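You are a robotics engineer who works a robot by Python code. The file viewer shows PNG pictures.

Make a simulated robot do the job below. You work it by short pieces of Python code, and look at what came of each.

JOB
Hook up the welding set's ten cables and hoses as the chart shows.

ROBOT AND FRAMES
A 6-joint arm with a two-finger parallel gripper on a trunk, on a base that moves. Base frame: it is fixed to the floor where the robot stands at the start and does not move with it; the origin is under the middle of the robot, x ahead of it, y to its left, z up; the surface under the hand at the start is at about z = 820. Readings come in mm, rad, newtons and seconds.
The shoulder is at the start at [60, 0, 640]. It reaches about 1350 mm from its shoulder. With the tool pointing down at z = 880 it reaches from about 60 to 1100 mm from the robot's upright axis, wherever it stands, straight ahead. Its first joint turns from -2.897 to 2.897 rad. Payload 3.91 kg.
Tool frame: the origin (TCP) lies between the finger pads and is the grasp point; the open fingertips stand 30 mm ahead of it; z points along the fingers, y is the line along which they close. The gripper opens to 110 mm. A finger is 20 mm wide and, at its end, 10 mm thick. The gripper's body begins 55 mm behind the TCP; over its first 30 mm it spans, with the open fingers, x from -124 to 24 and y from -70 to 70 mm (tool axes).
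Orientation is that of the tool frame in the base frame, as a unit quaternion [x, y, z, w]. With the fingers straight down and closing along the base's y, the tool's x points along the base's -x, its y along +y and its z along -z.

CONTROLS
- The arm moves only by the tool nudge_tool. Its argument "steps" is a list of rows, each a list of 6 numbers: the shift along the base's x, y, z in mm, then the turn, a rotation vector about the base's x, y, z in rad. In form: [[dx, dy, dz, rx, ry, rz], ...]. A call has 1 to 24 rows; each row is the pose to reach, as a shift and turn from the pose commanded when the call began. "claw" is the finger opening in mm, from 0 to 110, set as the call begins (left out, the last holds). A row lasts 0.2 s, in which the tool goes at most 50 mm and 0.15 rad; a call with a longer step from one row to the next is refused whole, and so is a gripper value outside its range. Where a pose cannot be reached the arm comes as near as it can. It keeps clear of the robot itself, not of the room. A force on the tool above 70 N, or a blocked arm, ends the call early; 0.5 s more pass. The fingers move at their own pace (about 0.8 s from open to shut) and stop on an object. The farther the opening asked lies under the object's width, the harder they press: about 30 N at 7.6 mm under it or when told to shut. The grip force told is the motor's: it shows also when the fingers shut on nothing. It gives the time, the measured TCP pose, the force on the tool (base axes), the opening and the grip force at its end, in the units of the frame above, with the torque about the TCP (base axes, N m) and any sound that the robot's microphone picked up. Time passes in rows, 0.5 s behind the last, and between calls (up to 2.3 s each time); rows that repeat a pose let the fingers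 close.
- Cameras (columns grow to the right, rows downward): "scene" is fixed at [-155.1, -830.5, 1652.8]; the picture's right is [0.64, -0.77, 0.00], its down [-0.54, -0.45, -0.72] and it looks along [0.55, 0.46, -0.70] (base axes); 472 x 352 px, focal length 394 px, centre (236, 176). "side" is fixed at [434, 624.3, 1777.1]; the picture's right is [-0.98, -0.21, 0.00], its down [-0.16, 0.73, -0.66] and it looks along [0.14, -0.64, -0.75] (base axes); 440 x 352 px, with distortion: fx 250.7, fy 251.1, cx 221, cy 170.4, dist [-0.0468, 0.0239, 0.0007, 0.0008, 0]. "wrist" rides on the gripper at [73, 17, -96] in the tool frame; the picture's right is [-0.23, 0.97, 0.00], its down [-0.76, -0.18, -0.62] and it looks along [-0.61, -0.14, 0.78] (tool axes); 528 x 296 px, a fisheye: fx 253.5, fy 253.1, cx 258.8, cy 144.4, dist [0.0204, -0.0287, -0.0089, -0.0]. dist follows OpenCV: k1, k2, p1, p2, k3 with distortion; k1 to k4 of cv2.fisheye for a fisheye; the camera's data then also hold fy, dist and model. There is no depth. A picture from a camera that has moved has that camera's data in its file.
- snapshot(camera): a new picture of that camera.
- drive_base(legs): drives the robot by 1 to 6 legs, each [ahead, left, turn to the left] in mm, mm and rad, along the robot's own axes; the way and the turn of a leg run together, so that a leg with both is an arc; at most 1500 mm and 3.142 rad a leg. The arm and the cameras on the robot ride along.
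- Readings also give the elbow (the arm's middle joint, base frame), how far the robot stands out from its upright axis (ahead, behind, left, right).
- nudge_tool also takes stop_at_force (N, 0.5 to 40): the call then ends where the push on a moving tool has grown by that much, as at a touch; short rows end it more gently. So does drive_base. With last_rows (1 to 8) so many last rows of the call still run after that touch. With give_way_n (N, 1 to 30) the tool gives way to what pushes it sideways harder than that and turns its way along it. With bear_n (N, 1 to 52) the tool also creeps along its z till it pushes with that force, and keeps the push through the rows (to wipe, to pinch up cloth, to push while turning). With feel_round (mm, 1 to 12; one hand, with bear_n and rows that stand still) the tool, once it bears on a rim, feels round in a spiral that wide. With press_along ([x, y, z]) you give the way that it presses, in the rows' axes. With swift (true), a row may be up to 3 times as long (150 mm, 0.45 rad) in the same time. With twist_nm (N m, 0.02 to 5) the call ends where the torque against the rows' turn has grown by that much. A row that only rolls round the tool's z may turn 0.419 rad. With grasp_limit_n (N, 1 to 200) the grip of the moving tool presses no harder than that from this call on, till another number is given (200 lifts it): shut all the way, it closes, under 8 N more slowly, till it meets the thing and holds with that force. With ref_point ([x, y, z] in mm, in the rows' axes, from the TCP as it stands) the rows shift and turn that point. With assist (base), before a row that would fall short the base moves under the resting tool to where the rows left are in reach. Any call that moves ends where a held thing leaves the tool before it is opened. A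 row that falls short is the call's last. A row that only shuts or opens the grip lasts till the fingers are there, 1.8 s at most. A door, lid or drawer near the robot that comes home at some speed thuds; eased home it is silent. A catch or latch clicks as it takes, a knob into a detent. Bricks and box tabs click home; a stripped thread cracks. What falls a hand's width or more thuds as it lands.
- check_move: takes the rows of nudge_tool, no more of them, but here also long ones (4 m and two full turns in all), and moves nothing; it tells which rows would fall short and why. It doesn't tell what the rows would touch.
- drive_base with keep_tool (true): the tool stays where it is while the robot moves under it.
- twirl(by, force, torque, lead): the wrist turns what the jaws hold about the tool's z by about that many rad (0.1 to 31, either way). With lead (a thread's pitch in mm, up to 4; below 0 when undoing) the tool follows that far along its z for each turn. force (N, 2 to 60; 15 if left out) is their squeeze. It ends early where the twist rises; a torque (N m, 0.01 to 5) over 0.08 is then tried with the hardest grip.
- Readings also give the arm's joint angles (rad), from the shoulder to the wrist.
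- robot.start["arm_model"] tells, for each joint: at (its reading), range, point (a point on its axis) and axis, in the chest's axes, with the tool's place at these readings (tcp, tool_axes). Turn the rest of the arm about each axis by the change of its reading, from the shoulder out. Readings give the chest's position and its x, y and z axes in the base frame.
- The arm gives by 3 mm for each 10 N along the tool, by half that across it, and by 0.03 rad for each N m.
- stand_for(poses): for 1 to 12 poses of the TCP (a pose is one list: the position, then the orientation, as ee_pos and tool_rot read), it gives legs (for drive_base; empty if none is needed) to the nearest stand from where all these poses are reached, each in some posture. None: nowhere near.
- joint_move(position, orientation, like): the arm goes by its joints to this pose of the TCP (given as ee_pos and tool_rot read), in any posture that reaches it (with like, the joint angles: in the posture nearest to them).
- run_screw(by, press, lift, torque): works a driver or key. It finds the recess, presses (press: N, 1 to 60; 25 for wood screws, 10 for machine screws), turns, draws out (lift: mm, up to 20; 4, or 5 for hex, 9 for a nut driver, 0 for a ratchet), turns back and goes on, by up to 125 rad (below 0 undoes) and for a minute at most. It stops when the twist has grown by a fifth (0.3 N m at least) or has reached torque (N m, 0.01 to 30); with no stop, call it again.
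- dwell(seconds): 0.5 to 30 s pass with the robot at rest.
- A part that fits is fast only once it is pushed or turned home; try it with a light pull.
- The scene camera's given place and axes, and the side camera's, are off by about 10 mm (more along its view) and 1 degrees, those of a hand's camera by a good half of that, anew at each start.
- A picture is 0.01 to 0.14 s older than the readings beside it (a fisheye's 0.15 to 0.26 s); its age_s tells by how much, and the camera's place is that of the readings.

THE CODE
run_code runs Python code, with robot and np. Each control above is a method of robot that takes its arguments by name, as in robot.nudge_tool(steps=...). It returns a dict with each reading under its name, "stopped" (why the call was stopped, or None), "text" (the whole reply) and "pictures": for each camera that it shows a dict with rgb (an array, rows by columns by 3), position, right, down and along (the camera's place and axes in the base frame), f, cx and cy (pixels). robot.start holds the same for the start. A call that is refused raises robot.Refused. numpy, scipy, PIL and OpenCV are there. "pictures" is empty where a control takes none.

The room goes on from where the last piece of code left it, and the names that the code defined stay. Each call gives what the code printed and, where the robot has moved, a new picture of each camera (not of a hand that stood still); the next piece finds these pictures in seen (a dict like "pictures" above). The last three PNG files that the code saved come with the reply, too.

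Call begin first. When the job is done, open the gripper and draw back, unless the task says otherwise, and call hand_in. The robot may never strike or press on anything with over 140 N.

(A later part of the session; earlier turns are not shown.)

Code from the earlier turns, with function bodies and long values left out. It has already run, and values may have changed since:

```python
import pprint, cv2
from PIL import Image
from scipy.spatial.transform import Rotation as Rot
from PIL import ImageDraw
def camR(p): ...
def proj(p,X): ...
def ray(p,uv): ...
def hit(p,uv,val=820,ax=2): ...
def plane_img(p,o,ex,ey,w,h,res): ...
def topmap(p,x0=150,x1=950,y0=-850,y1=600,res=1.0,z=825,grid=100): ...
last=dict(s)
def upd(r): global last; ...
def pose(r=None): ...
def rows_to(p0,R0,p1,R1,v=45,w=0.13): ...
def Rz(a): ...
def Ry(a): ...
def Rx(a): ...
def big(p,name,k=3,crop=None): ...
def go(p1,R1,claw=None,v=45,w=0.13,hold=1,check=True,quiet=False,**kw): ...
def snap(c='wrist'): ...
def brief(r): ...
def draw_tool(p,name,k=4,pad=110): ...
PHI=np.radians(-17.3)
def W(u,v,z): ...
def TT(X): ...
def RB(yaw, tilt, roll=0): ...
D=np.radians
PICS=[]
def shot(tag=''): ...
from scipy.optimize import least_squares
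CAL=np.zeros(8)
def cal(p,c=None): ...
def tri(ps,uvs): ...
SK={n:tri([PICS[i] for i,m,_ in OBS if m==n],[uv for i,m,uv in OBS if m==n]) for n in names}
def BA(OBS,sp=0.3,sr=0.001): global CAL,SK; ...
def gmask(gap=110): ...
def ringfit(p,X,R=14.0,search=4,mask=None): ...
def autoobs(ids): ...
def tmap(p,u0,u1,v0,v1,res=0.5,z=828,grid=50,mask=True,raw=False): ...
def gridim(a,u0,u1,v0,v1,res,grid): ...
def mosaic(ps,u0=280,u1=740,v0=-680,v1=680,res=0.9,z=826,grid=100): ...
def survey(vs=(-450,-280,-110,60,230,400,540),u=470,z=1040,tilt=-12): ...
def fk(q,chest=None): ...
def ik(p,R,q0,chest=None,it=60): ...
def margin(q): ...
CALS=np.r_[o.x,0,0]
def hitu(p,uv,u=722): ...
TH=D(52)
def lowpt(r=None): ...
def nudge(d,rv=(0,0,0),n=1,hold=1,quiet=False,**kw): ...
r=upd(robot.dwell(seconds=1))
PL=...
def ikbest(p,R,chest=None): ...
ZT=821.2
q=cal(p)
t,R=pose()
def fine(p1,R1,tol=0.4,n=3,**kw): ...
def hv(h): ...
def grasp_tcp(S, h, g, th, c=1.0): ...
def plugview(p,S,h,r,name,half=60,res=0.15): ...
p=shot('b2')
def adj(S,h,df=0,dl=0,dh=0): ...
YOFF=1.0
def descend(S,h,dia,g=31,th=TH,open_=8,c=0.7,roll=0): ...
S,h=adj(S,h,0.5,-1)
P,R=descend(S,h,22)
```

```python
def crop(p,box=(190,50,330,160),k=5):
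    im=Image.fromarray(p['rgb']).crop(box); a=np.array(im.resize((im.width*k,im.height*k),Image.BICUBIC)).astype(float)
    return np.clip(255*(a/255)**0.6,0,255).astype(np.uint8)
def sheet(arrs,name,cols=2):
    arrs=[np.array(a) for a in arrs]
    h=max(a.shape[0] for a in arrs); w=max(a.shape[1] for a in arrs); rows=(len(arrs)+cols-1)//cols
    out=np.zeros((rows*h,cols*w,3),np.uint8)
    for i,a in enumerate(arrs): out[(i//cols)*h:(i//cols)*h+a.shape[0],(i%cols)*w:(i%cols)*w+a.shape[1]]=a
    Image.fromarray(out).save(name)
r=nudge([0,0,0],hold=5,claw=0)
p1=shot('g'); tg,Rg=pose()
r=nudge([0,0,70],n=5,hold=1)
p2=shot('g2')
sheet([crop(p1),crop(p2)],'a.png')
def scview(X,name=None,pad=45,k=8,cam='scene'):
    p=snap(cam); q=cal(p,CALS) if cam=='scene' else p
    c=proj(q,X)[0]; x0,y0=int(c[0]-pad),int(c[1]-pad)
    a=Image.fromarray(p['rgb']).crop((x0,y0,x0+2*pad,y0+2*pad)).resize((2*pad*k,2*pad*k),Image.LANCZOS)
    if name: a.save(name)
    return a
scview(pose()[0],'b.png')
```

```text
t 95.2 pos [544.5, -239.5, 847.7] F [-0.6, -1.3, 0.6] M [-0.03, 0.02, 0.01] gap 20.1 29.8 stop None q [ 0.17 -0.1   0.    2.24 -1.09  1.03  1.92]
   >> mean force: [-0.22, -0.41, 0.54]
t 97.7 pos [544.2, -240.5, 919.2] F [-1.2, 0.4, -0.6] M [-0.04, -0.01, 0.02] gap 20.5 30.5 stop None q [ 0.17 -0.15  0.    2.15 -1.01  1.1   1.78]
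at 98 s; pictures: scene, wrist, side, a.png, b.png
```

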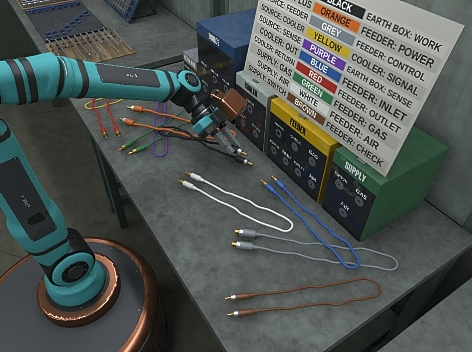

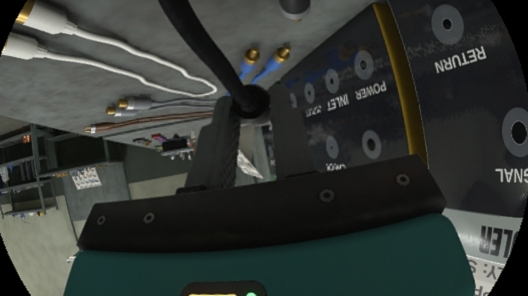

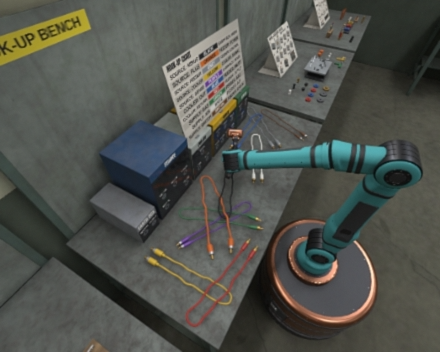

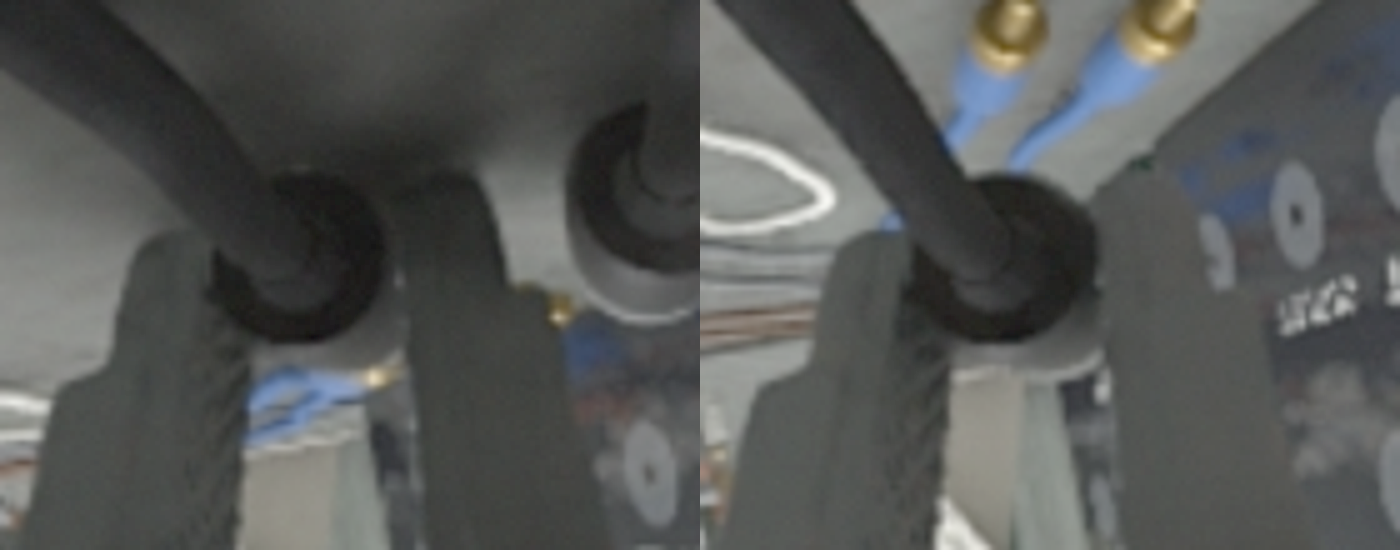

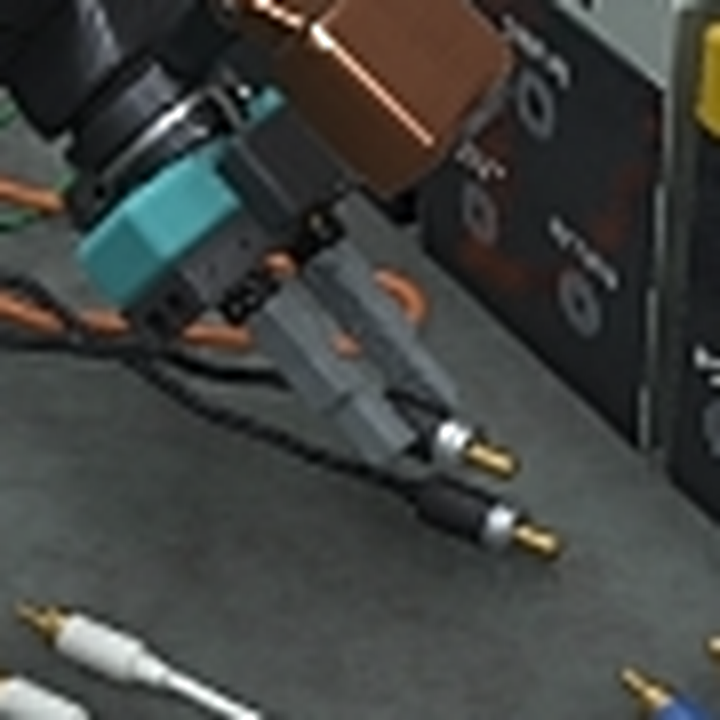

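```python
HELD={}
def set_held(S,h,dia,pin=16,L=44):
    t,R=pose()
    sh=R.T@(W(S[0],S[1],ZT+dia/2)-t); ax=R.T@hv(h); ax[1]=0; ax/=np.linalg.norm(ax); sh[1]=YOFF
    HELD.update(sh=sh,ax=ax,dia=dia,pin=pin,L=L); print('held',sh,np.degrees(np.arctan2(ax[2],-ax[0])))
_l=last; last=dict(last,ee_pos=list(tg),tool_rot=list(Rot.from_matrix(Rg).as_quat())); set_held(S,h,21.5); last=_l
def plug_pose_for(Xsh,yaw=0,pitch=0,roll=0):
    ax=HELD['ax']; th=np.arctan2(ax[2],-ax[0])
    R=RB(yaw,th+pitch,roll); return Xsh-R@HELD['sh'],R
def plug_now():
    t,R=pose(); return t+R@HELD['sh'],R@HELD['ax']
def overlay(p,box=(190,50,330,160),k=6,sock=None):
    q=cal(p); t,R=p['tp'],p['tR']; im=Image.fromarray(crop(p,box,k)); d=ImageDraw.Draw(im)
    a=R@HELD['ax']; e1=R[:,1]; e2=np.cross(a,e1); c=t+R@HELD['sh']; th=np.linspace(0,2*np.pi,37)[:,None]
    def circ(C,r,col,e1=e1,e2=e2):
        uv=(proj(q,C+r*(np.cos(th)*e1+np.sin(th)*e2))-box[:2]+.5)*k
        for u in uv: d.ellipse([u[0]-1,u[1]-1,u[0]+1,u[1]+1],fill=col)
    circ(c,HELD['dia']/2,'cyan'); circ(c-a*(HELD['L']-2),HELD['dia']/2,'red'); circ(c+a*HELD['pin'],1,'yellow')
    if sock is not None: circ(SK[sock],14.1,'lime',W(0,1,0),np.array([0,0,1.])); circ(SK[sock],0.5,'lime',W(0,1,0),np.array([0,0,1.]))
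    return im
o1=overlay(p2)
go(*plug_pose_for(W(590,0,990),D(-50)),v=25,quiet=True)
go(*plug_pose_for(W(600,200,990),D(-15)),v=25,quiet=True)
go(*plug_pose_for(W(640,310,930),0),v=25,quiet=True)
tp=plug_pose_for(SK['MINUS']-W(41,0,0)); go(*tp,v=15); print(fine(*tp))
p=shot('pre'); sheet([o1,overlay(p,sock='MINUS')],'a.png'); scview(plug_now()[0],'b.png',60,6)
```

```text
held [-18.049   1.     48.72 ] 52.02000933733412
t 106.4 pos [692.7, 104.6, 885.6] F [0.5, -0.2, -0.7] M [0.0, 0.04, 0.02] gap 20.9 29.7 stop None q [-0.31 -0.08  0.    2.15 -1.1   0.53  1.45]
[ 1.12  -0.357 -0.02 ]
at 109 s; pictures: scene, wrist, side, a.png, b.png
```

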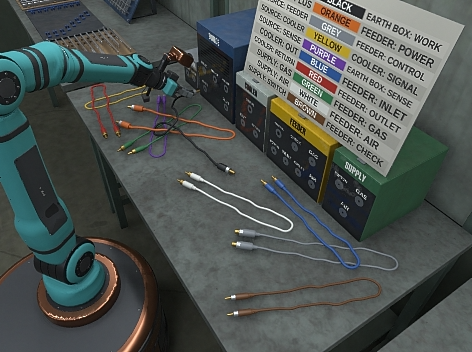

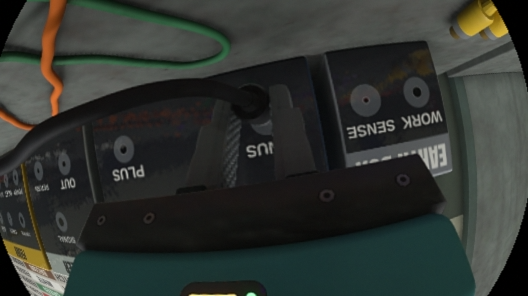

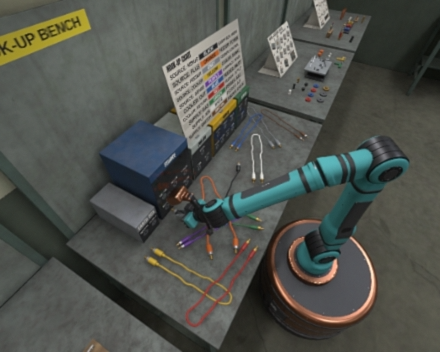

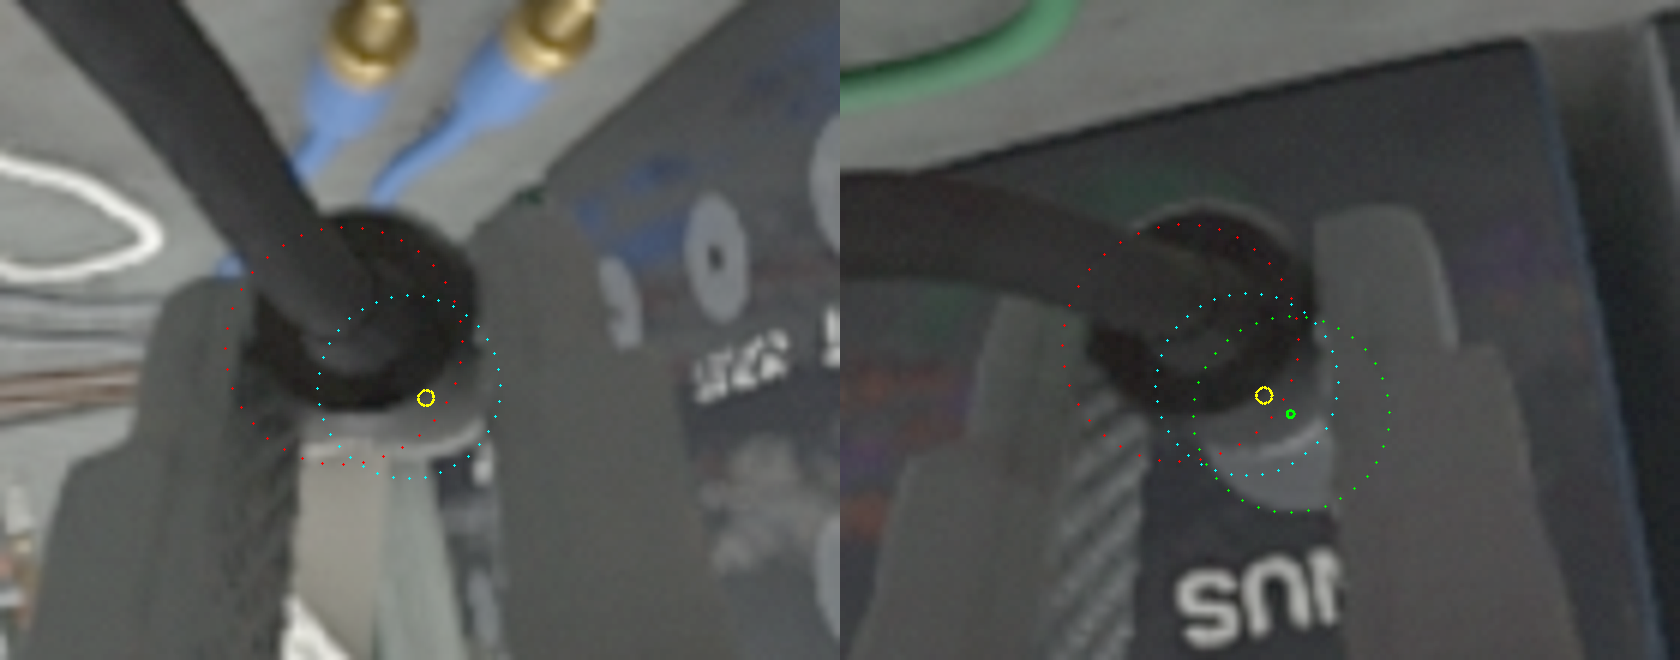

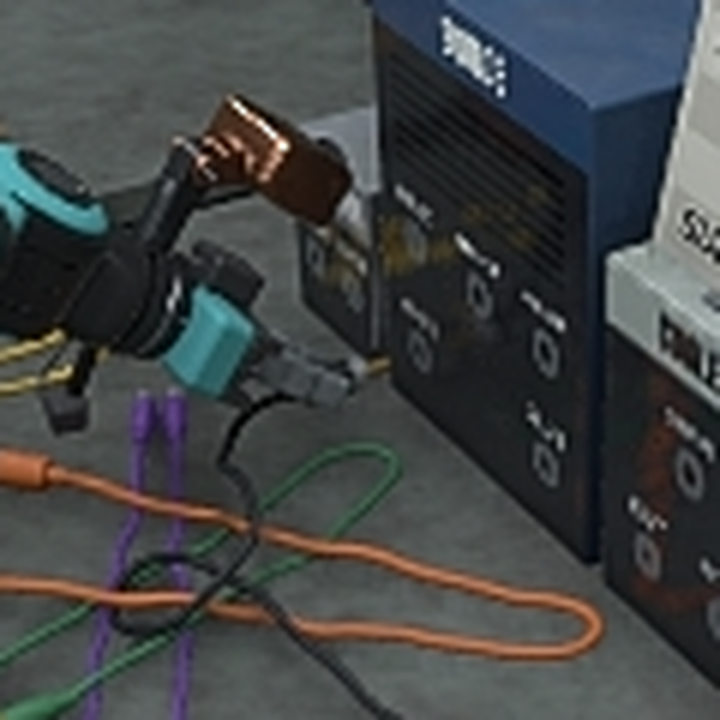

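```python
def rear_fit(p,uv):
    q=cal(p); t,R=p['tp'],p['tR']; o=R.T@(q['position']-t); d=R.T@ray(q,uv)[0]
    ax=HELD['ax']; c=HELD['sh']-ax*HELD['L']; k=((c-o)@ax)/(d@ax); X=o+k*d
    return X-c
uv=np.array([361,309])/6-.5+[190,50]
dlt=rear_fit(p,uv); print(dlt, (p['tR']@dlt)@Rz(PHI))
HELD['sh']=HELD['sh']+dlt
print(HELD)
sheet([overlay(p1,k=8,box=(215,70,290,145)),overlay(p,k=8,box=(215,70,290,145),sock='MINUS')],'a.png')
def ringerr(p,names=None,gap=20):
    out=[]
    for n in (names or SK):
        r=ringfit(p,SK[n],mask=fmask(gap))
        if r is not None: out.append((n,np.round(r[1],2),round(r[2],1)))
    return out
def fmask(gap):
    m=gmask(0)
    cv2.fillPoly(m,[np.array([(170,195),(195,120),(212,90),(290,75),(305,105),(325,180)],np.int32)],1)
    return m
print(ringerr(p))
```

```text
[1.733 2.774 1.353] [-0.014  2.783 -2.188]
{'sh': array([-16.316,   3.774,  50.073]), 'ax': array([-0.615,  0.   ,  0.788]), 'dia': 21.5, 'pin': 16, 'L': 44}
[('C_OUT', array([-1.43,  0.35, 14.11]), np.float64(21.6)), ('C_SIGNAL', array([-1.7 ,  0.57, 14.05]), np.float64(18.6)), ('E_SENSE', array([-0.8 ,  0.28, 14.09]), np.float64(32.4)), ('E_WORK', array([-1.14,  0.09, 14.14]), np.float64(28.9)), ('PLUS', array([-1.12, -0.  , 14.13]), np.float64(28.7))]
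at 109 s; pictures: a.png
```

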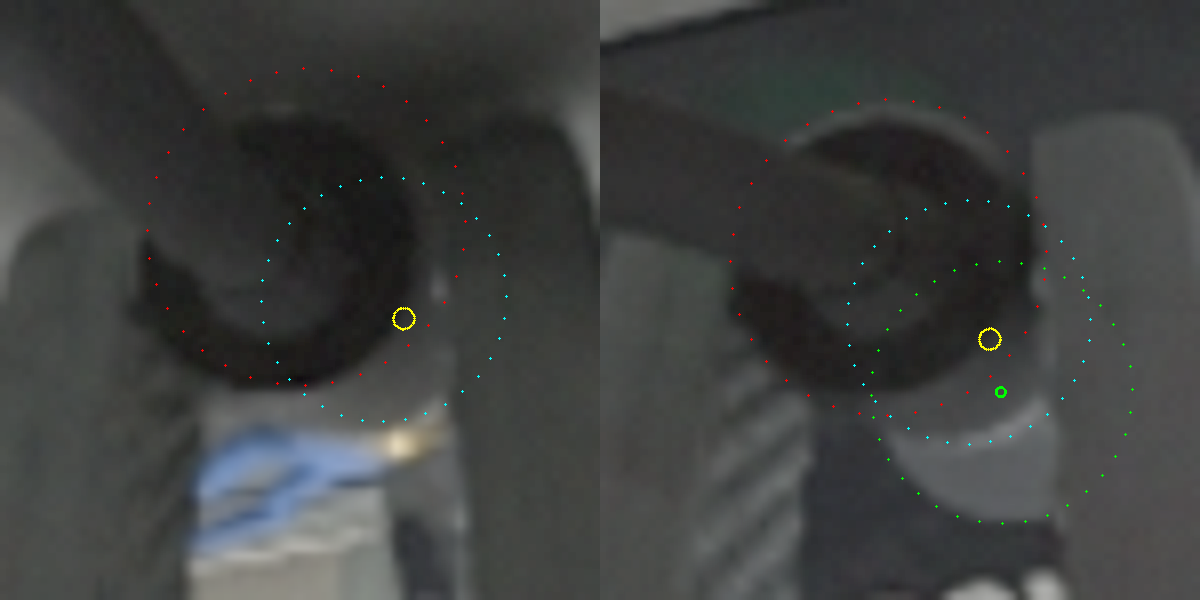

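```python
for q in PICS:
    print(q['tag'],q['tR'].T@(q['position']-q['tp']),camR(q)[2]@q['tR'],camR(q)[0]@q['tR'])
r=robot.snapshot(camera='wrist'); print(r.keys(), r['text'])
```

```text
supply [ 71.466  16.319 -96.799] [-0.608 -0.14   0.781] [-0.225  0.974 -0.   ]
feeder [ 72.298  16.293 -97.476] [-0.606 -0.143  0.783] [-0.228  0.974  0.001]
cooler [ 74.183  15.802 -96.898] [-0.608 -0.142  0.781] [-0.227  0.974  0.   ]
source [ 73.411  16.906 -97.903] [-0.608 -0.14   0.781] [-0.226  0.974 -0.001]
earth [ 73.941  16.611 -96.264] [-0.608 -0.14   0.781] [-0.227  0.974 -0.002]
source2 [ 72.703  17.121 -96.361] [-0.607 -0.14   0.782] [-0.227  0.974 -0.001]
source3 [ 70.217  14.702 -96.232] [-0.605 -0.142  0.783] [-0.227  0.974  0.002]
r1 [ 73.513  16.639 -95.57 ] [-0.606 -0.144  0.782] [-0.23   0.973  0.001]
r2 [ 72.761  16.624 -95.201] [-0.607 -0.143  0.782] [-0.226  0.974  0.003]
r3 [ 73.676  15.765 -95.657] [-0.609 -0.141  0.781] [-0.227  0.974 -0.   ]
r4 [ 72.012  14.25  -94.992] [-0.604 -0.14   0.785] [-0.229  0.973 -0.003]
r5 [ 72.081  17.729 -97.035] [-0.607 -0.141  0.782] [-0.225  0.974  0.001]
r6 [ 72.707  17.397 -96.852] [-0.608 -0.141  0.782] [-0.226  0.974  0.001]
sv [ 74.373  16.254 -94.679] [-0.608 -0.143  0.781] [-0.228  0.974  0.001]
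sv [ 73.941  16.086 -96.096] [-0.608 -0.141  0.781] [-0.225  0.974  0.   ]
sv [ 73.285  17.794 -96.695] [-0.608 -0.141  0.782] [-0.228  0.974 -0.002]
sv [ 71.772  17.923 -95.574] [-0.608 -0.142  0.781] [-0.226  0.974  0.001]
sv [ 73.531  16.883 -96.564] [-0.607 -0.143  0.782] [-0.228  0.974  0.   ]
sv [ 72.744  17.914 -96.902] [-0.607 -0.141  0.782] [-0.225  0.974  0.001]
sv [ 73.086  17.354 -96.319] [-0.608 -0.141  0.781] [-0.225  0.974  0.   ]
orange [ 72.609  15.819 -95.685] [-0.607 -0.14   0.782] [-0.227  0.974 -0.002]
black [ 73.067  17.153 -96.647] [-0.606 -0.143  0.782] [-0.229  0.973  0.001]
white [ 73.443  16.878 -96.276] [-0.607 -0.142  0.782] [-0.229  0.973 -0.001]
chk [ 73.08   16.983 -95.797] [-0.607 -0.141  0.782] [-0.226  0.974  0.   ]
b2 [ 73.383  15.933 -94.553] [-0.608 -0.141  0.781] [-0.226  0.974 -0.   ]
g [ 71.419  16.655 -95.883] [-0.607 -0.142  0.782] [-0.226  0.974  0.002]
g2 [ 73.515  17.698 -95.273] [-0.607 -0.14   0.782] [-0.226  0.974 -0.002]
pre [ 73.39   18.136 -95.499] [-0.608 -0.141  0.782] [-0.227  0.974 -0.001]
dict_keys(['stopped', 'text', 'taken', 'pictures']) taken
at 109 s; pictures: none, as the robot has not moved
```

```python
MP=np.mean([q['tR'].T@(q['position']-q['tp']) for q in PICS],0)
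MR=Rot.from_matrix([camR(q)@q['tR'] for q in PICS]).mean().as_matrix(); print(MP,MR)
def toolpose(q):
    R=camR(q).T@MR; return q['position']-R@MP,R
for q in PICS: q['tp'],q['tR']=toolpose(q)
def obs_with(ids,mask):
    O=[]
    for i in ids:
        for n in SK:
            r=ringfit(PICS[i],SK[n],mask=mask)
            if r is not None and r[2]>15 and abs(r[1][2]-14.1)<0.3: O.append((i,n,r[0]))
    return O
tags=[q['tag'] for q in PICS]
OBS=obs_with(range(13),gmask())+obs_with([tags.index(t) for t in('chk','g','g2','pre')],fmask(20))
print(len(OBS))
uvr=np.array([361,309])/6-.5+[190,50]
def BA2(OBS,sp=0.3,sr=0.001,wy=0.3):
    global CAL
    ids=sorted({i for i,_,_ in OBS}); nm=sorted({n for _,n,_ in OBS}); pp=PICS[tags.index('pre')]
    def f(x):
        c=x[:8]; X=x[8:8+3*len(nm)].reshape(-1,3); E=x[8+3*len(nm):].reshape(-1,6); res=[]
        for k,i in enumerate(ids):
            cc=c.copy(); cc[:6]+=E[k]; q=cal(PICS[i],cc)
            o=[(nm.index(n),uv) for j,n,uv in OBS if j==i]
            res.append(((proj(q,X[[a for a,_ in o]])-np.array([b for _,b in o]))/0.12).ravel())
        q=cal(pp,c); y=(pp['tR'].T@(q['position']+133*ray(q,uvr)[0]-pp['tp']))[1]
        U=X@W(1,0,0)
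        res+= [c[:3]/6,c[3:6]/0.01,c[6:]/0.5,(E[:,:3]/sp).ravel(),(E[:,3:]/sr).ravel(),(U-U.mean())/0.5,[y/wy]]
        return np.concatenate(res)
    x0=np.concatenate([CAL,np.array([SK[n] for n in nm]).ravel(),np.zeros(6*len(ids))])
    o=least_squares(f,x0,x_scale='jac')
    CAL=o.x[:8]; X=o.x[8:8+3*len(nm)].reshape(-1,3)
    for n,x in zip(nm,X): SK[n]=x
    print('cost',o.cost,'rms px',np.sqrt(np.mean(o.fun[:2*len(OBS)]**2))*.12,'CAL',CAL[:3],CAL[3:6]*1000,CAL[6:],'y',o.fun[-1]*wy)
    return o.x[8+3*len(nm):].reshape(-1,6)
E=BA2(OBS,wy=100)
E=BA2(OBS,wy=0.3); print(E*[1,1,1,1000,1000,1000])
for n in sorted(SK,key=lambda n:SK[n][1]): print(n,TT(SK[n]))
print(ringerr(p))
```

```text
[ 72.914  16.701 -96.132] [[-0.227  0.974  0.   ]
 [-0.761 -0.177 -0.623]
 [-0.607 -0.141  0.782]]
105
cost 69.30662029805028 rms px 0.05188614975670651 CAL [ 4.165  3.064 -6.051] [ 6.648 -2.924 -0.27 ] [ 0.272 -0.344] y 1.9529633723725917
cost 80.17623094504427 rms px 0.051810993177619585 CAL [ 3.167  3.197 -5.994] [ 6.586 -3.433 -0.153] [ 0.293 -0.358] y 1.001757771753415
[[ 0.151 -0.604 -0.004 -2.088 -0.091  0.675]
 [ 0.246 -0.225  0.21  -0.235 -0.776  1.255]
 [ 0.504 -0.266  0.607 -0.407 -1.812 -0.164]
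 [-0.029 -0.097  0.604  0.412  0.791  0.735]
 [ 0.131 -0.197  0.071 -0.595 -0.693  0.122]
 [ 0.084  0.178 -0.226  0.293 -0.392 -0.554]
 [ 0.184 -0.448 -1.039 -1.608 -0.33  -0.801]
 [ 0.167  0.576 -0.036  1.886 -0.867 -0.066]
 [ 0.125 -0.006 -0.481 -1.169 -0.244 -1.502]
 [ 0.163  0.164 -0.333  0.088  0.05  -0.123]
 [ 0.466  0.576 -0.387  1.292 -2.261  0.467]
 [-0.168 -0.133  0.367 -0.749  1.186 -0.487]
 [-0.158  0.203  0.344  1.039  1.1   -0.812]
 [-0.226  0.242 -0.018  1.06   1.167  0.062]
 [-0.044 -0.505 -0.107 -0.365  0.102  0.839]
 [-0.163  0.246  0.072  0.759  0.673 -0.397]
 [-0.45   0.127  0.2    0.16   0.947  0.502]]
S_GAS [ 722.138 -460.843  944.73 ]
S_AIR [ 722.26  -425.991  869.788]
S_SWITCH [ 722.13  -390.947  944.563]
F_AIR [ 722.008 -300.015  869.67 ]
F_GAS [ 721.99  -286.065  944.469]
F_OUTLET [ 721.915 -241.084  869.644]
F_CHECK [ 721.831 -211.145  944.457]
F_INLET [ 721.89  -182.325  869.589]
F_CONTROL [ 721.922 -136.452  944.342]
F_POWER [ 721.741 -123.364  869.59 ]
C_RETURN [721.843 -23.573 869.568]
C_SIGNAL [721.632  13.391 944.413]
C_OUT [721.834  50.297 869.563]
PLUS [721.918 158.42  869.392]
COOLER [721.709 158.532 944.47 ]
FEEDER [721.728 233.501 944.433]
MINUS [722.006 308.578 869.395]
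SENSE [722.04  308.674 944.401]
E_SENSE [721.854 396.833 869.365]
E_WORK [722.05  448.907 869.355]
[('C_OUT', array([-0.91,  0.14, 14.13]), np.float64(21.6)), ('C_SIGNAL', array([-0.68,  0.14, 14.12]), np.float64(18.7)), ('E_SENSE', array([-0.77,  0.03, 14.13]), np.float64(32.4)), ('E_WORK', array([-0.88, -0.04, 14.15]), np.float64(28.9)), ('PLUS', array([-0.86,  0.07, 14.13]), np.float64(28.7))]
at 109 s; pictures: none, as the robot has not moved
```

```python
CUR={}
def look():
    p=snap('wrist'); p['tp'],p['tR']=toolpose(p); p['gap']=last['finger_gap']; CUR['p']=p; CUR['clock']=last['clock']; return p
def pose(r=None):
    if r is not None: return np.array(r['ee_pos'],float), Rot.from_quat(r['tool_rot']).as_matrix()
    if CUR.get('clock')!=last['clock']: look()
    return CUR['p']['tp'].copy(),CUR['p']['tR'].copy()
def shot(tag=''):
    upd(robot.dwell(seconds=0.5)); p=look(); p['tag']=tag; PICS.append(p); return p
def sockcorr(p,sock):
    e=[];w=[]
    for n,x,sc in ringerr(p):
        if abs(x[2]-14.1)<0.35 and sc>14:
            e.append(x[:2]); w.append(1/(40+np.linalg.norm(SK[n]-SK[sock]))**2)
    if not e: return np.zeros(3),0
    m=np.average(e,axis=0,weights=w); return W(0,-m[0],-m[1]),len(e)
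def state(sock,p=None,pr=True):
    p=p or look(); c,n=sockcorr(p,sock); X=SK[sock]+c
    sh=p['tp']+p['tR']@HELD['sh']; a=p['tR']@HELD['ax']; tip=sh+a*HELD['pin']; at=TT(a)
    e=TT(tip-X)
    if pr: print(f'  tip du {e[0]:.1f} dv {e[1]:.2f} dz {e[2]:.2f} | shoulder gap {TT(X-sh)[0]:.1f} | yaw {np.degrees(np.arctan2(at[1],at[0])):.1f} pitch {np.degrees(np.arcsin(at[2])):.1f} | rings {n} corr {TT(c)[1:]} F {TT(last["wrist_force"])} M {TT(last["moment"])}')
    return e,X,at
def aim(sock,gap=4,n=4,tol=0.35,roll=0,pitch=0):
    for i in range(n):
        e,X,at=state(sock,shot('aim'),pr=False)
        if np.hypot(e[1],e[2])<tol and abs(e[0]+gap)<1.5 and abs(at[1])<0.012 and abs(at[2]-np.sin(pitch))<0.012: break
        P,R=plug_pose_for(X-W(gap,0,0)-HELD['pin']*W(np.cos(pitch),0,np.sin(pitch)),0,pitch,roll)
        go(P,R,v=8,quiet=True,check=False)
        if last['stopped']: break
    return state(sock,shot('aim'))
p['tp'],p['tR']=toolpose(p)
HELD['sh']=HELD['sh']+rear_fit(p,uvr); print(HELD['sh'])
aim('MINUS')
r=nudge(W(12,0,0),n=12,stop_at_force=5); state('MINUS')
sheet([overlay(look(),k=8,box=(215,70,290,145),sock='MINUS')],'a.png',1)
```

```text
[-16.796   0.706  49.698]
  tip du -2.9 dv 0.35 dz -0.76 | shoulder gap 18.9 | yaw -0.3 pitch 0.2 | rings 4 corr [0.669 1.125] F [ 0.836  0.679 -0.7  ] M [ 0.003 -0.01   0.06 ]
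t 119.0 pos [725.4, 97.9, 886.5] F [4.3, 1.4, -0.6] M [0.05, -0.03, 0.23] gap 20.5 29.9 stop stopped in row 12: the force on the tool changed by as much as was asked; the commanded pose now lies on the row's line, as far along as the tool got q [-0.28 -0.04  0.    2.1  -1.1   0.51  1.42]
   >> stopped in row 12: the force on the tool changed by as much as was asked; the commanded pose now lies on the row's line, as far along as the tool got
  tip du 6.9 dv 0.81 dz -0.19 | shoulder gap 9.1 | yaw 0.0 pitch 0.1 | rings 3 corr [ 0.952 -0.647] F [ 3.689  2.615 -0.6  ] M [ 0.057 -0.014  0.23 ]
at 119 s; pictures: scene, wrist, side, a.png
```

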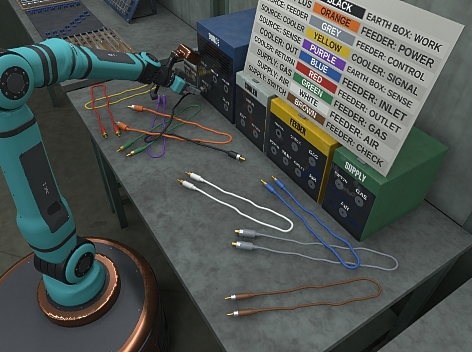

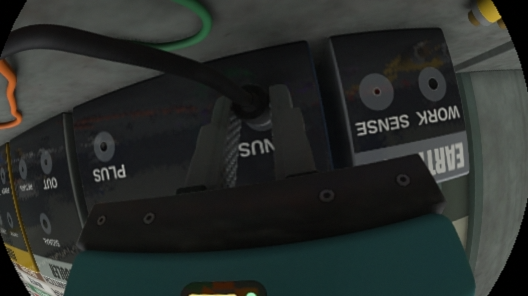

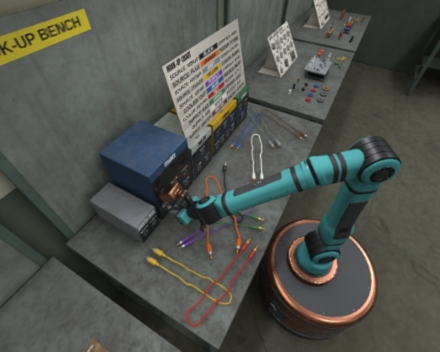

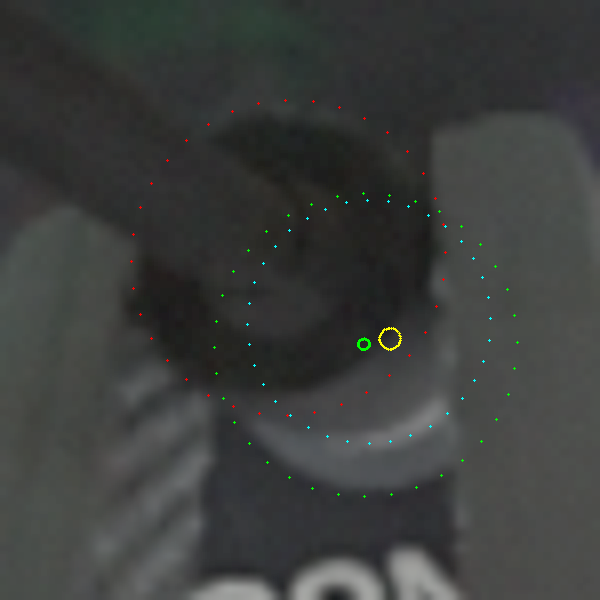

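```python
for i in range(5):
    r=nudge(W(2,0,0),n=2,hold=2,stop_at_force=15,quiet=True); e,X,at=state('MINUS')
    ex=[l for l in r['text'].split('\n') if 'sound' in l or 'click' in l or 'stopped' in l]
    if ex: print(ex)
    if r['stopped'] or TT(r['wrist_force'])[0]<-15: break
sheet([overlay(look(),k=8,box=(215,70,290,145),sock='MINUS'),scview(plug_now()[0],None,50,6)],'a.png',2)
```

```text
tip du 7.6 dv 0.81 dz -0.27 | shoulder gap 8.4 | yaw 0.2 pitch 0.3 | rings 3 corr [0.752 1.15 ] F [-0.958  2.739  1.2  ] M [ 0.027 -0.054  0.28 ]
  tip du 9.1 dv 0.82 dz -0.33 | shoulder gap 6.9 | yaw 0.1 pitch 0.3 | rings 3 corr [-0.339  1.503] F [-3.021  3.982  0.9  ] M [ 0.085 -0.005  0.24 ]
  tip du 9.7 dv 0.51 dz -0.13 | shoulder gap 6.3 | yaw 0.3 pitch 0.3 | rings 3 corr [1.401 0.897] F [-3.57   3.392  1.3  ] M [ 0.066 -0.042  0.29 ]
  tip du 12.0 dv 0.84 dz -0.34 | shoulder gap 4.0 | yaw 0.3 pitch -0.0 | rings 3 corr [0.872 0.692] F [-7.018  3.365 -0.1  ] M [0.049 0.078 0.31 ]
  tip du 12.1 dv 0.62 dz -0.28 | shoulder gap 3.9 | yaw 0.2 pitch 0.0 | rings 3 corr [ 0.865 -0.314] F [-10.477   4.383   1.2  ] M [0.087 0.09  0.27 ]
at 125 s; pictures: scene, wrist, side, a.png
```

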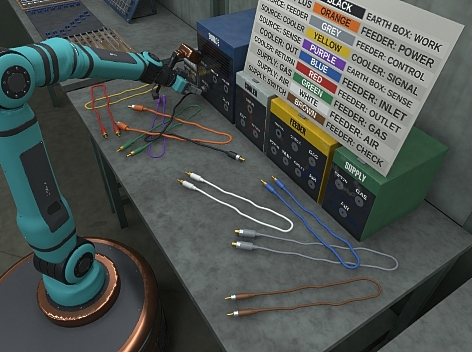

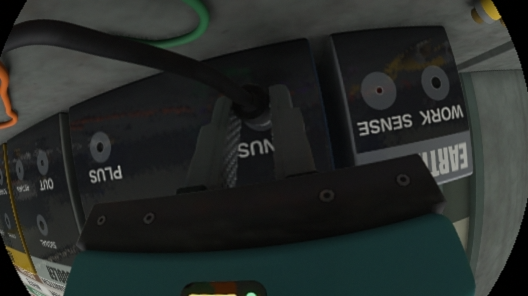

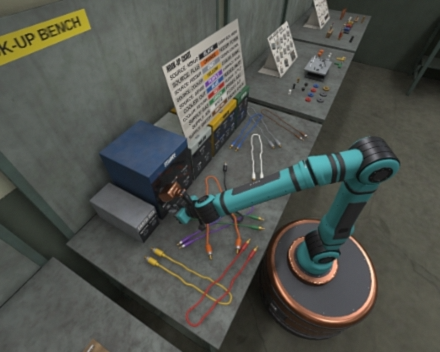

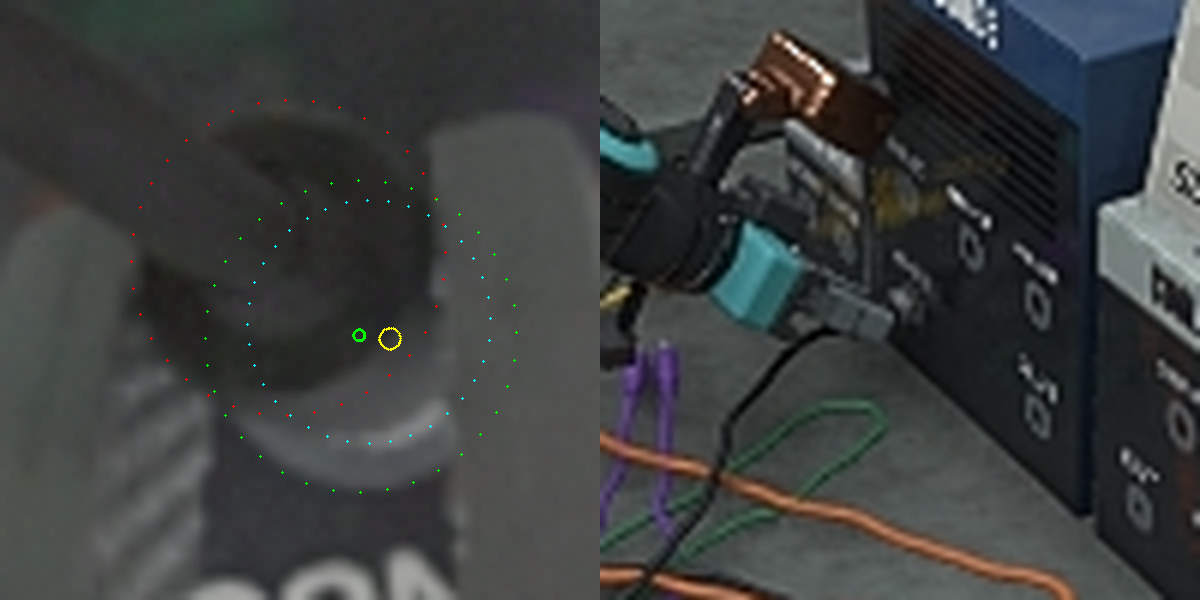

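```python
def locate(p,mask=None,search=4):
    # refine the camera pose on the visible rings; returns corrected picture dict
    O=[]
    for n in SK:
        r=ringfit(p,SK[n],mask=fmask(20) if mask is None else mask,search=search)
        if r is not None and r[2]>13 and abs(r[1][2]-14.1)<0.4: O.append((SK[n],r[0]))
    if not O: return p,0,np.zeros(6)
    X=np.array([o[0] for o in O]);U=np.array([o[1] for o in O])
    def f(c): return np.concatenate([(proj(cal(cal(p,np.r_[c,0,0])),X)-U).ravel()/0.1,c[:3]/1.0,c[3:]/0.002])
    o=least_squares(f,np.zeros(6),loss='soft_l1',f_scale=2,x_scale='jac')
    q=cal(p,np.r_[o.x,0,0]); q['tp'],q['tR']=toolpose(q); return q,len(O),o.x
def state(sock,p=None,pr=True):
    p0=p or look(); p,n,c=locate(p0); X=SK[sock]
    sh=p['tp']+p['tR']@HELD['sh']; a=p['tR']@HELD['ax']; tip=sh+a*HELD['pin']; at=TT(a)
    e=TT(tip-X); CUR['loc']=p
    if pr: print(f'  tip du {e[0]:.1f} dv {e[1]:.2f} dz {e[2]:.2f} | gap {TT(X-sh)[0]:.1f} | yaw {np.degrees(np.arctan2(at[1],at[0])):.1f} pitch {np.degrees(np.arcsin(at[2])):.1f} | n {n} | F {np.round(TT(last.get("mean force",last["wrist_force"])),1)} M {np.round(TT(last["moment"]),2)} grip {last["finger_gap"]}',extra(last))
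    return e,X,at
def extra(r):
    known=('clock','ee_pos','tool_rot','wrist_force','moment','finger_gap','gripper_force','joint angles','elbow','robot x','stands out','chest','joints allow','mean force')
    return ' | '.join(l[:110] for l in r['text'].split('\n') if not l.startswith(known))
state('MINUS')
for i in range(6):
    r=nudge(W(1.5,0,0),n=2,hold=2,stop_at_force=15,quiet=True); e,X,at=state('MINUS')
    if r['stopped'] or TT(r['wrist_force'])[0]<-24 or extra(r): break
sheet([overlay(CUR['loc'],k=8,box=(215,70,290,145),sock='MINUS'),scview(plug_now()[0],None,50,6)],'a.png',2)
```

```text
tip du 12.5 dv 0.72 dz -0.33 | gap 3.5 | yaw 0.1 pitch 0.0 | n 3 | F [-10.    3.7   0.4] M [0.09 0.09 0.27] grip 20.5 
  tip du 13.2 dv 0.76 dz -0.36 | gap 2.8 | yaw -0.1 pitch -0.2 | n 3 | F [-13.1   1.8   1.2] M [-0.01  0.09  0.14] grip 20.4 
  tip du 15.8 dv 0.69 dz -0.31 | gap 0.2 | yaw 0.0 pitch 0.1 | n 3 | F [-10.3   2.1   0.7] M [0.03 0.1  0.18] grip 20.4 
  tip du 17.5 dv 0.87 dz -0.37 | gap -1.5 | yaw -0.2 pitch -0.1 | n 3 | F [-9.6  1.1  0. ] M [-0.    0.11  0.13] grip 20.4 heard: snap
at 129 s; pictures: scene, wrist, side, a.png
```

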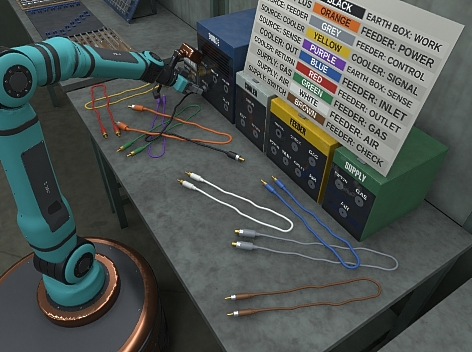

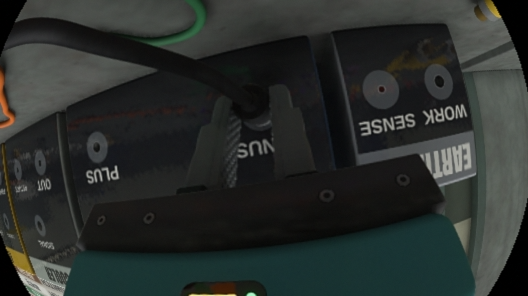

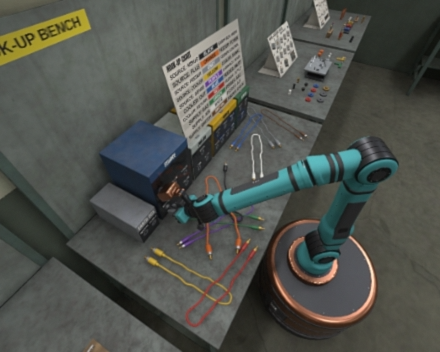

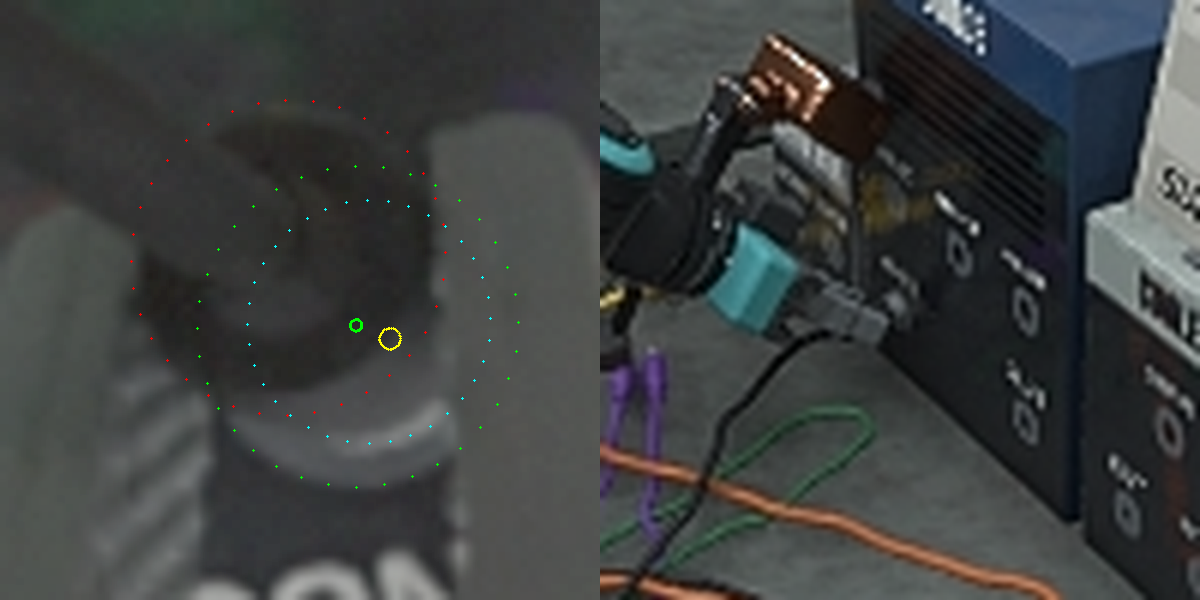

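```python
for i in range(3):
    r=nudge(W(1.2,0,0),n=2,hold=2,stop_at_force=12,quiet=True); e,X,at=state('MINUS')
    if r['stopped'] or TT(r['wrist_force'])[0]<-19: break
for i in range(8):
    r=nudge(W(-1.5,0,0),n=1,hold=2,quiet=True); e,X,at=state('MINUS')
    if TT(r['mean force'])[0]>4: break
```

```text
tip du 17.5 dv 0.85 dz -0.38 | gap -1.5 | yaw -0.1 pitch -0.1 | n 3 | F [-10.2   1.3   0.3] M [-0.    0.18  0.09] grip 20.4 
  tip du 17.5 dv 0.88 dz -0.41 | gap -1.5 | yaw -0.1 pitch -0.3 | n 3 | F [-15.1   0.6  -0.3] M [-0.03  0.24  0.13] grip 20.4 
  tip du 17.5 dv 0.87 dz -0.42 | gap -1.5 | yaw -0.1 pitch -0.4 | n 3 | F [-19.9   2.3  -0.7] M [-0.    0.34  0.19] grip 20.4 
  tip du 17.5 dv 0.88 dz -0.41 | gap -1.5 | yaw -0.0 pitch -0.3 | n 3 | F [-14.5   3.1   0.2] M [0.06 0.28 0.17] grip 20.4 
  tip du 17.5 dv 0.84 dz -0.37 | gap -1.5 | yaw -0.1 pitch -0.2 | n 3 | F [-10.8   1.3   0.5] M [-0.01  0.25  0.19] grip 20.4 
  tip du 17.5 dv 0.93 dz -0.37 | gap -1.5 | yaw -0.1 pitch -0.1 | n 3 | F [-6.4  2.7  1.2] M [0.03 0.18 0.21] grip 20.4 
  tip du 17.4 dv 0.82 dz -0.32 | gap -1.4 | yaw 0.1 pitch 0.1 | n 3 | F [-1.8  3.3  1.3] M [0.04 0.02 0.21] grip 20.4 
  tip du 17.4 dv 0.83 dz -0.34 | gap -1.4 | yaw 0.0 pitch 0.1 | n 3 | F [ 1.1  2.3 -1.4] M [0.07 0.06 0.19] grip 20.4 
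  tip du 17.4 dv 0.83 dz -0.31 | gap -1.4 | yaw -0.0 pitch 0.3 | n 3 | F [ 8.2  2.7 -0.9] M [ 0.03 -0.11  0.21] grip 20.4
at 137 s; pictures: scene, wrist, side
```

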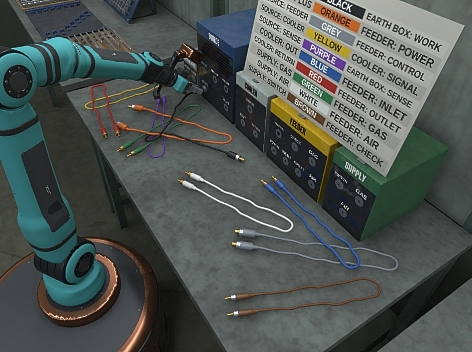

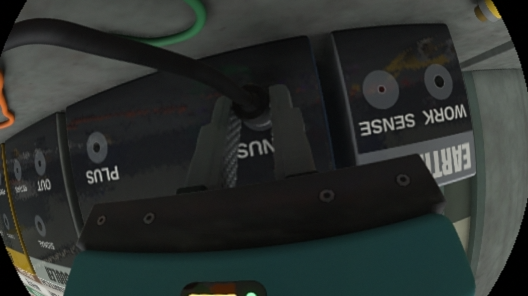

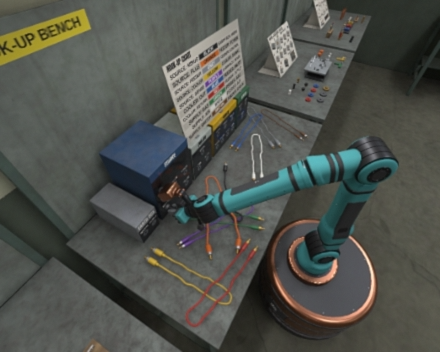

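```python
def release(open_=9,up=45,back=45):
    F=TT(last.get('mean force',last['wrist_force']))
    nudge(W(F[0]/3.3,0,0),hold=1,quiet=True)
    nudge([0,0,0],hold=3,claw=HELD['dia']+open_,quiet=True)
    r=upd(robot.nudge_tool(steps=[list(W(-3,0,8))+[0,0,0],list(W(-8,0,18))+[0,0,0],list(W(-20,0,32))+[0,0,0],list(W(-back,0,up))+[0,0,0],list(W(-back,0,up))+[0,0,0]]))
    print('released',extra(r),r['wrist_force'])
release()
big(look(),'a.png',2)
go(W(540,280,1040),RB(0,D(20)),claw=110,quiet=True)
SV=survey(vs=(280,120,-40),u=520,z=1040,tilt=0)
mosaic(SV,300,740,-250,500,0.55).save('m.png')
```

```text
released  [0.4, -0.3, 0.1]
at 148 s; pictures: scene, wrist, side, a.png, m.png
```

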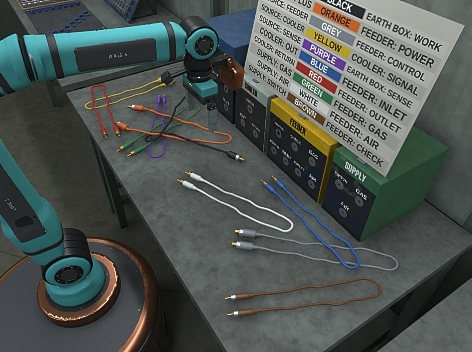

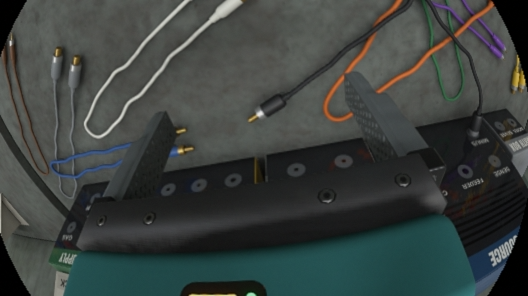

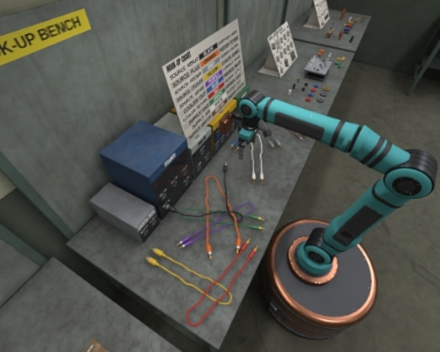

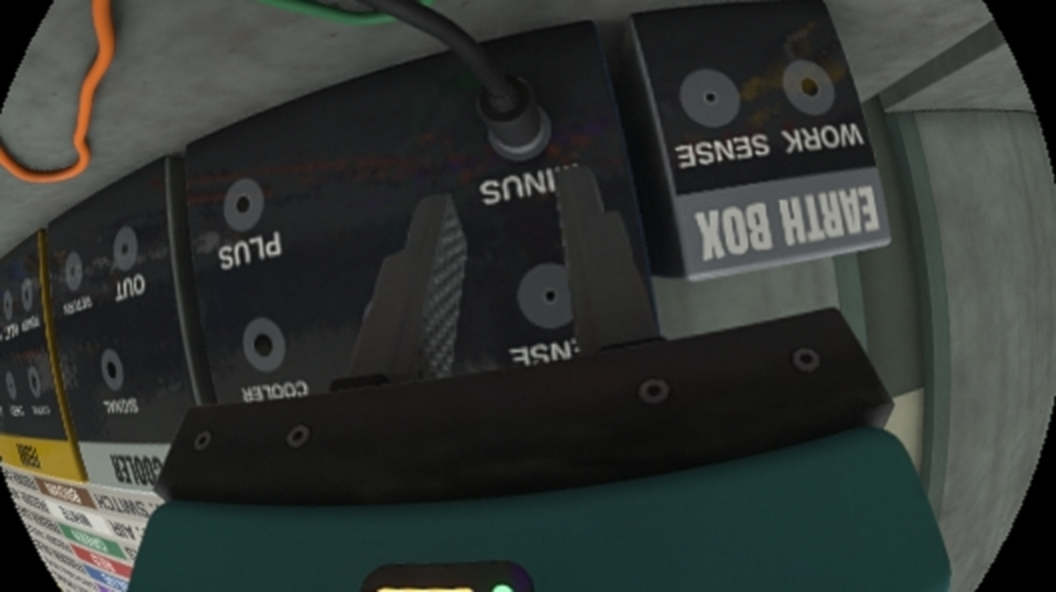

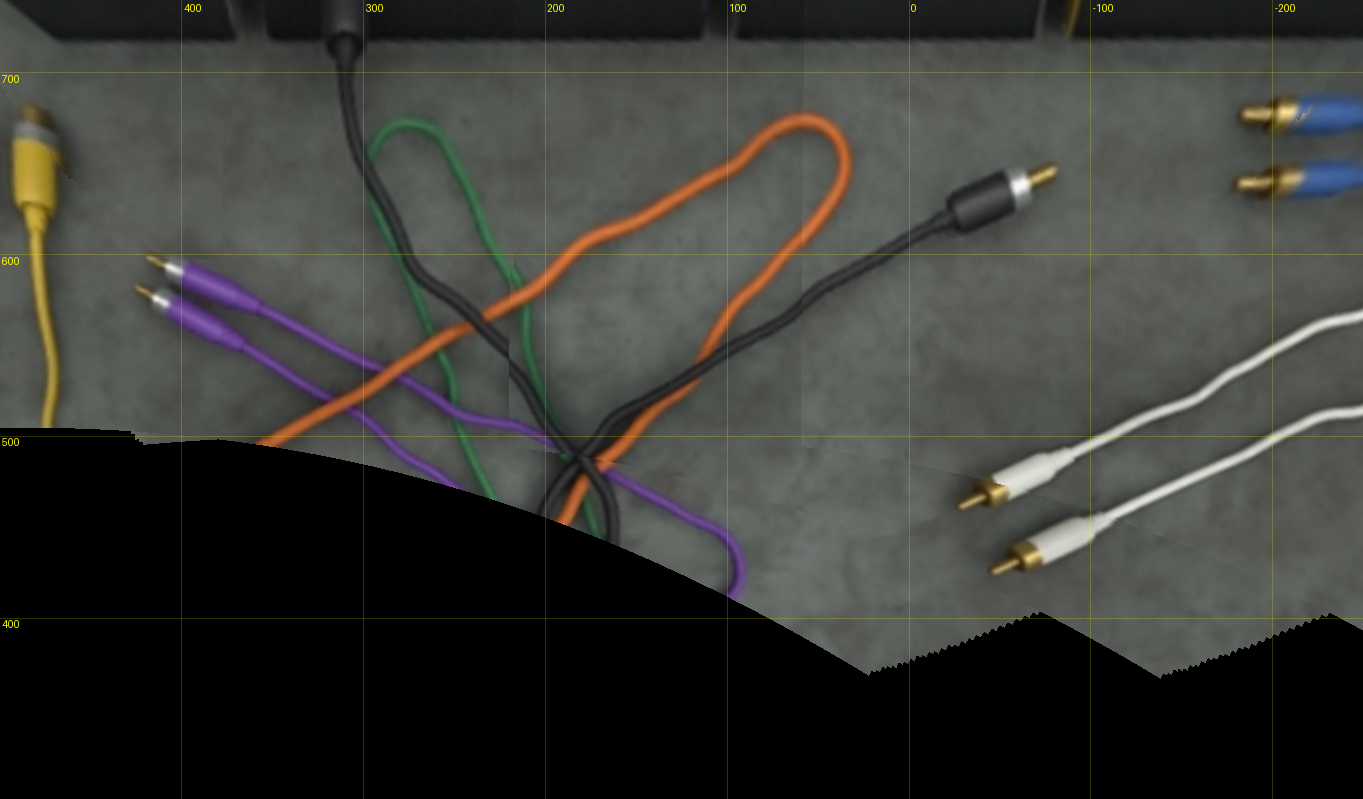

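```python
go(W(430,200,1000),RB(0,D(-5)),quiet=True); pa=shot('x')
go(W(400,200,930),RB(0,D(-5)),quiet=True); pb=shot('x')
tmap(pa,290,560,50,420,0.3,826,50).save('a.png'); tmap(pb,310,520,80,330,0.22,826,50).save('b.png')
```

```text
at 152 s; pictures: scene, wrist, side, a.png, b.png
```

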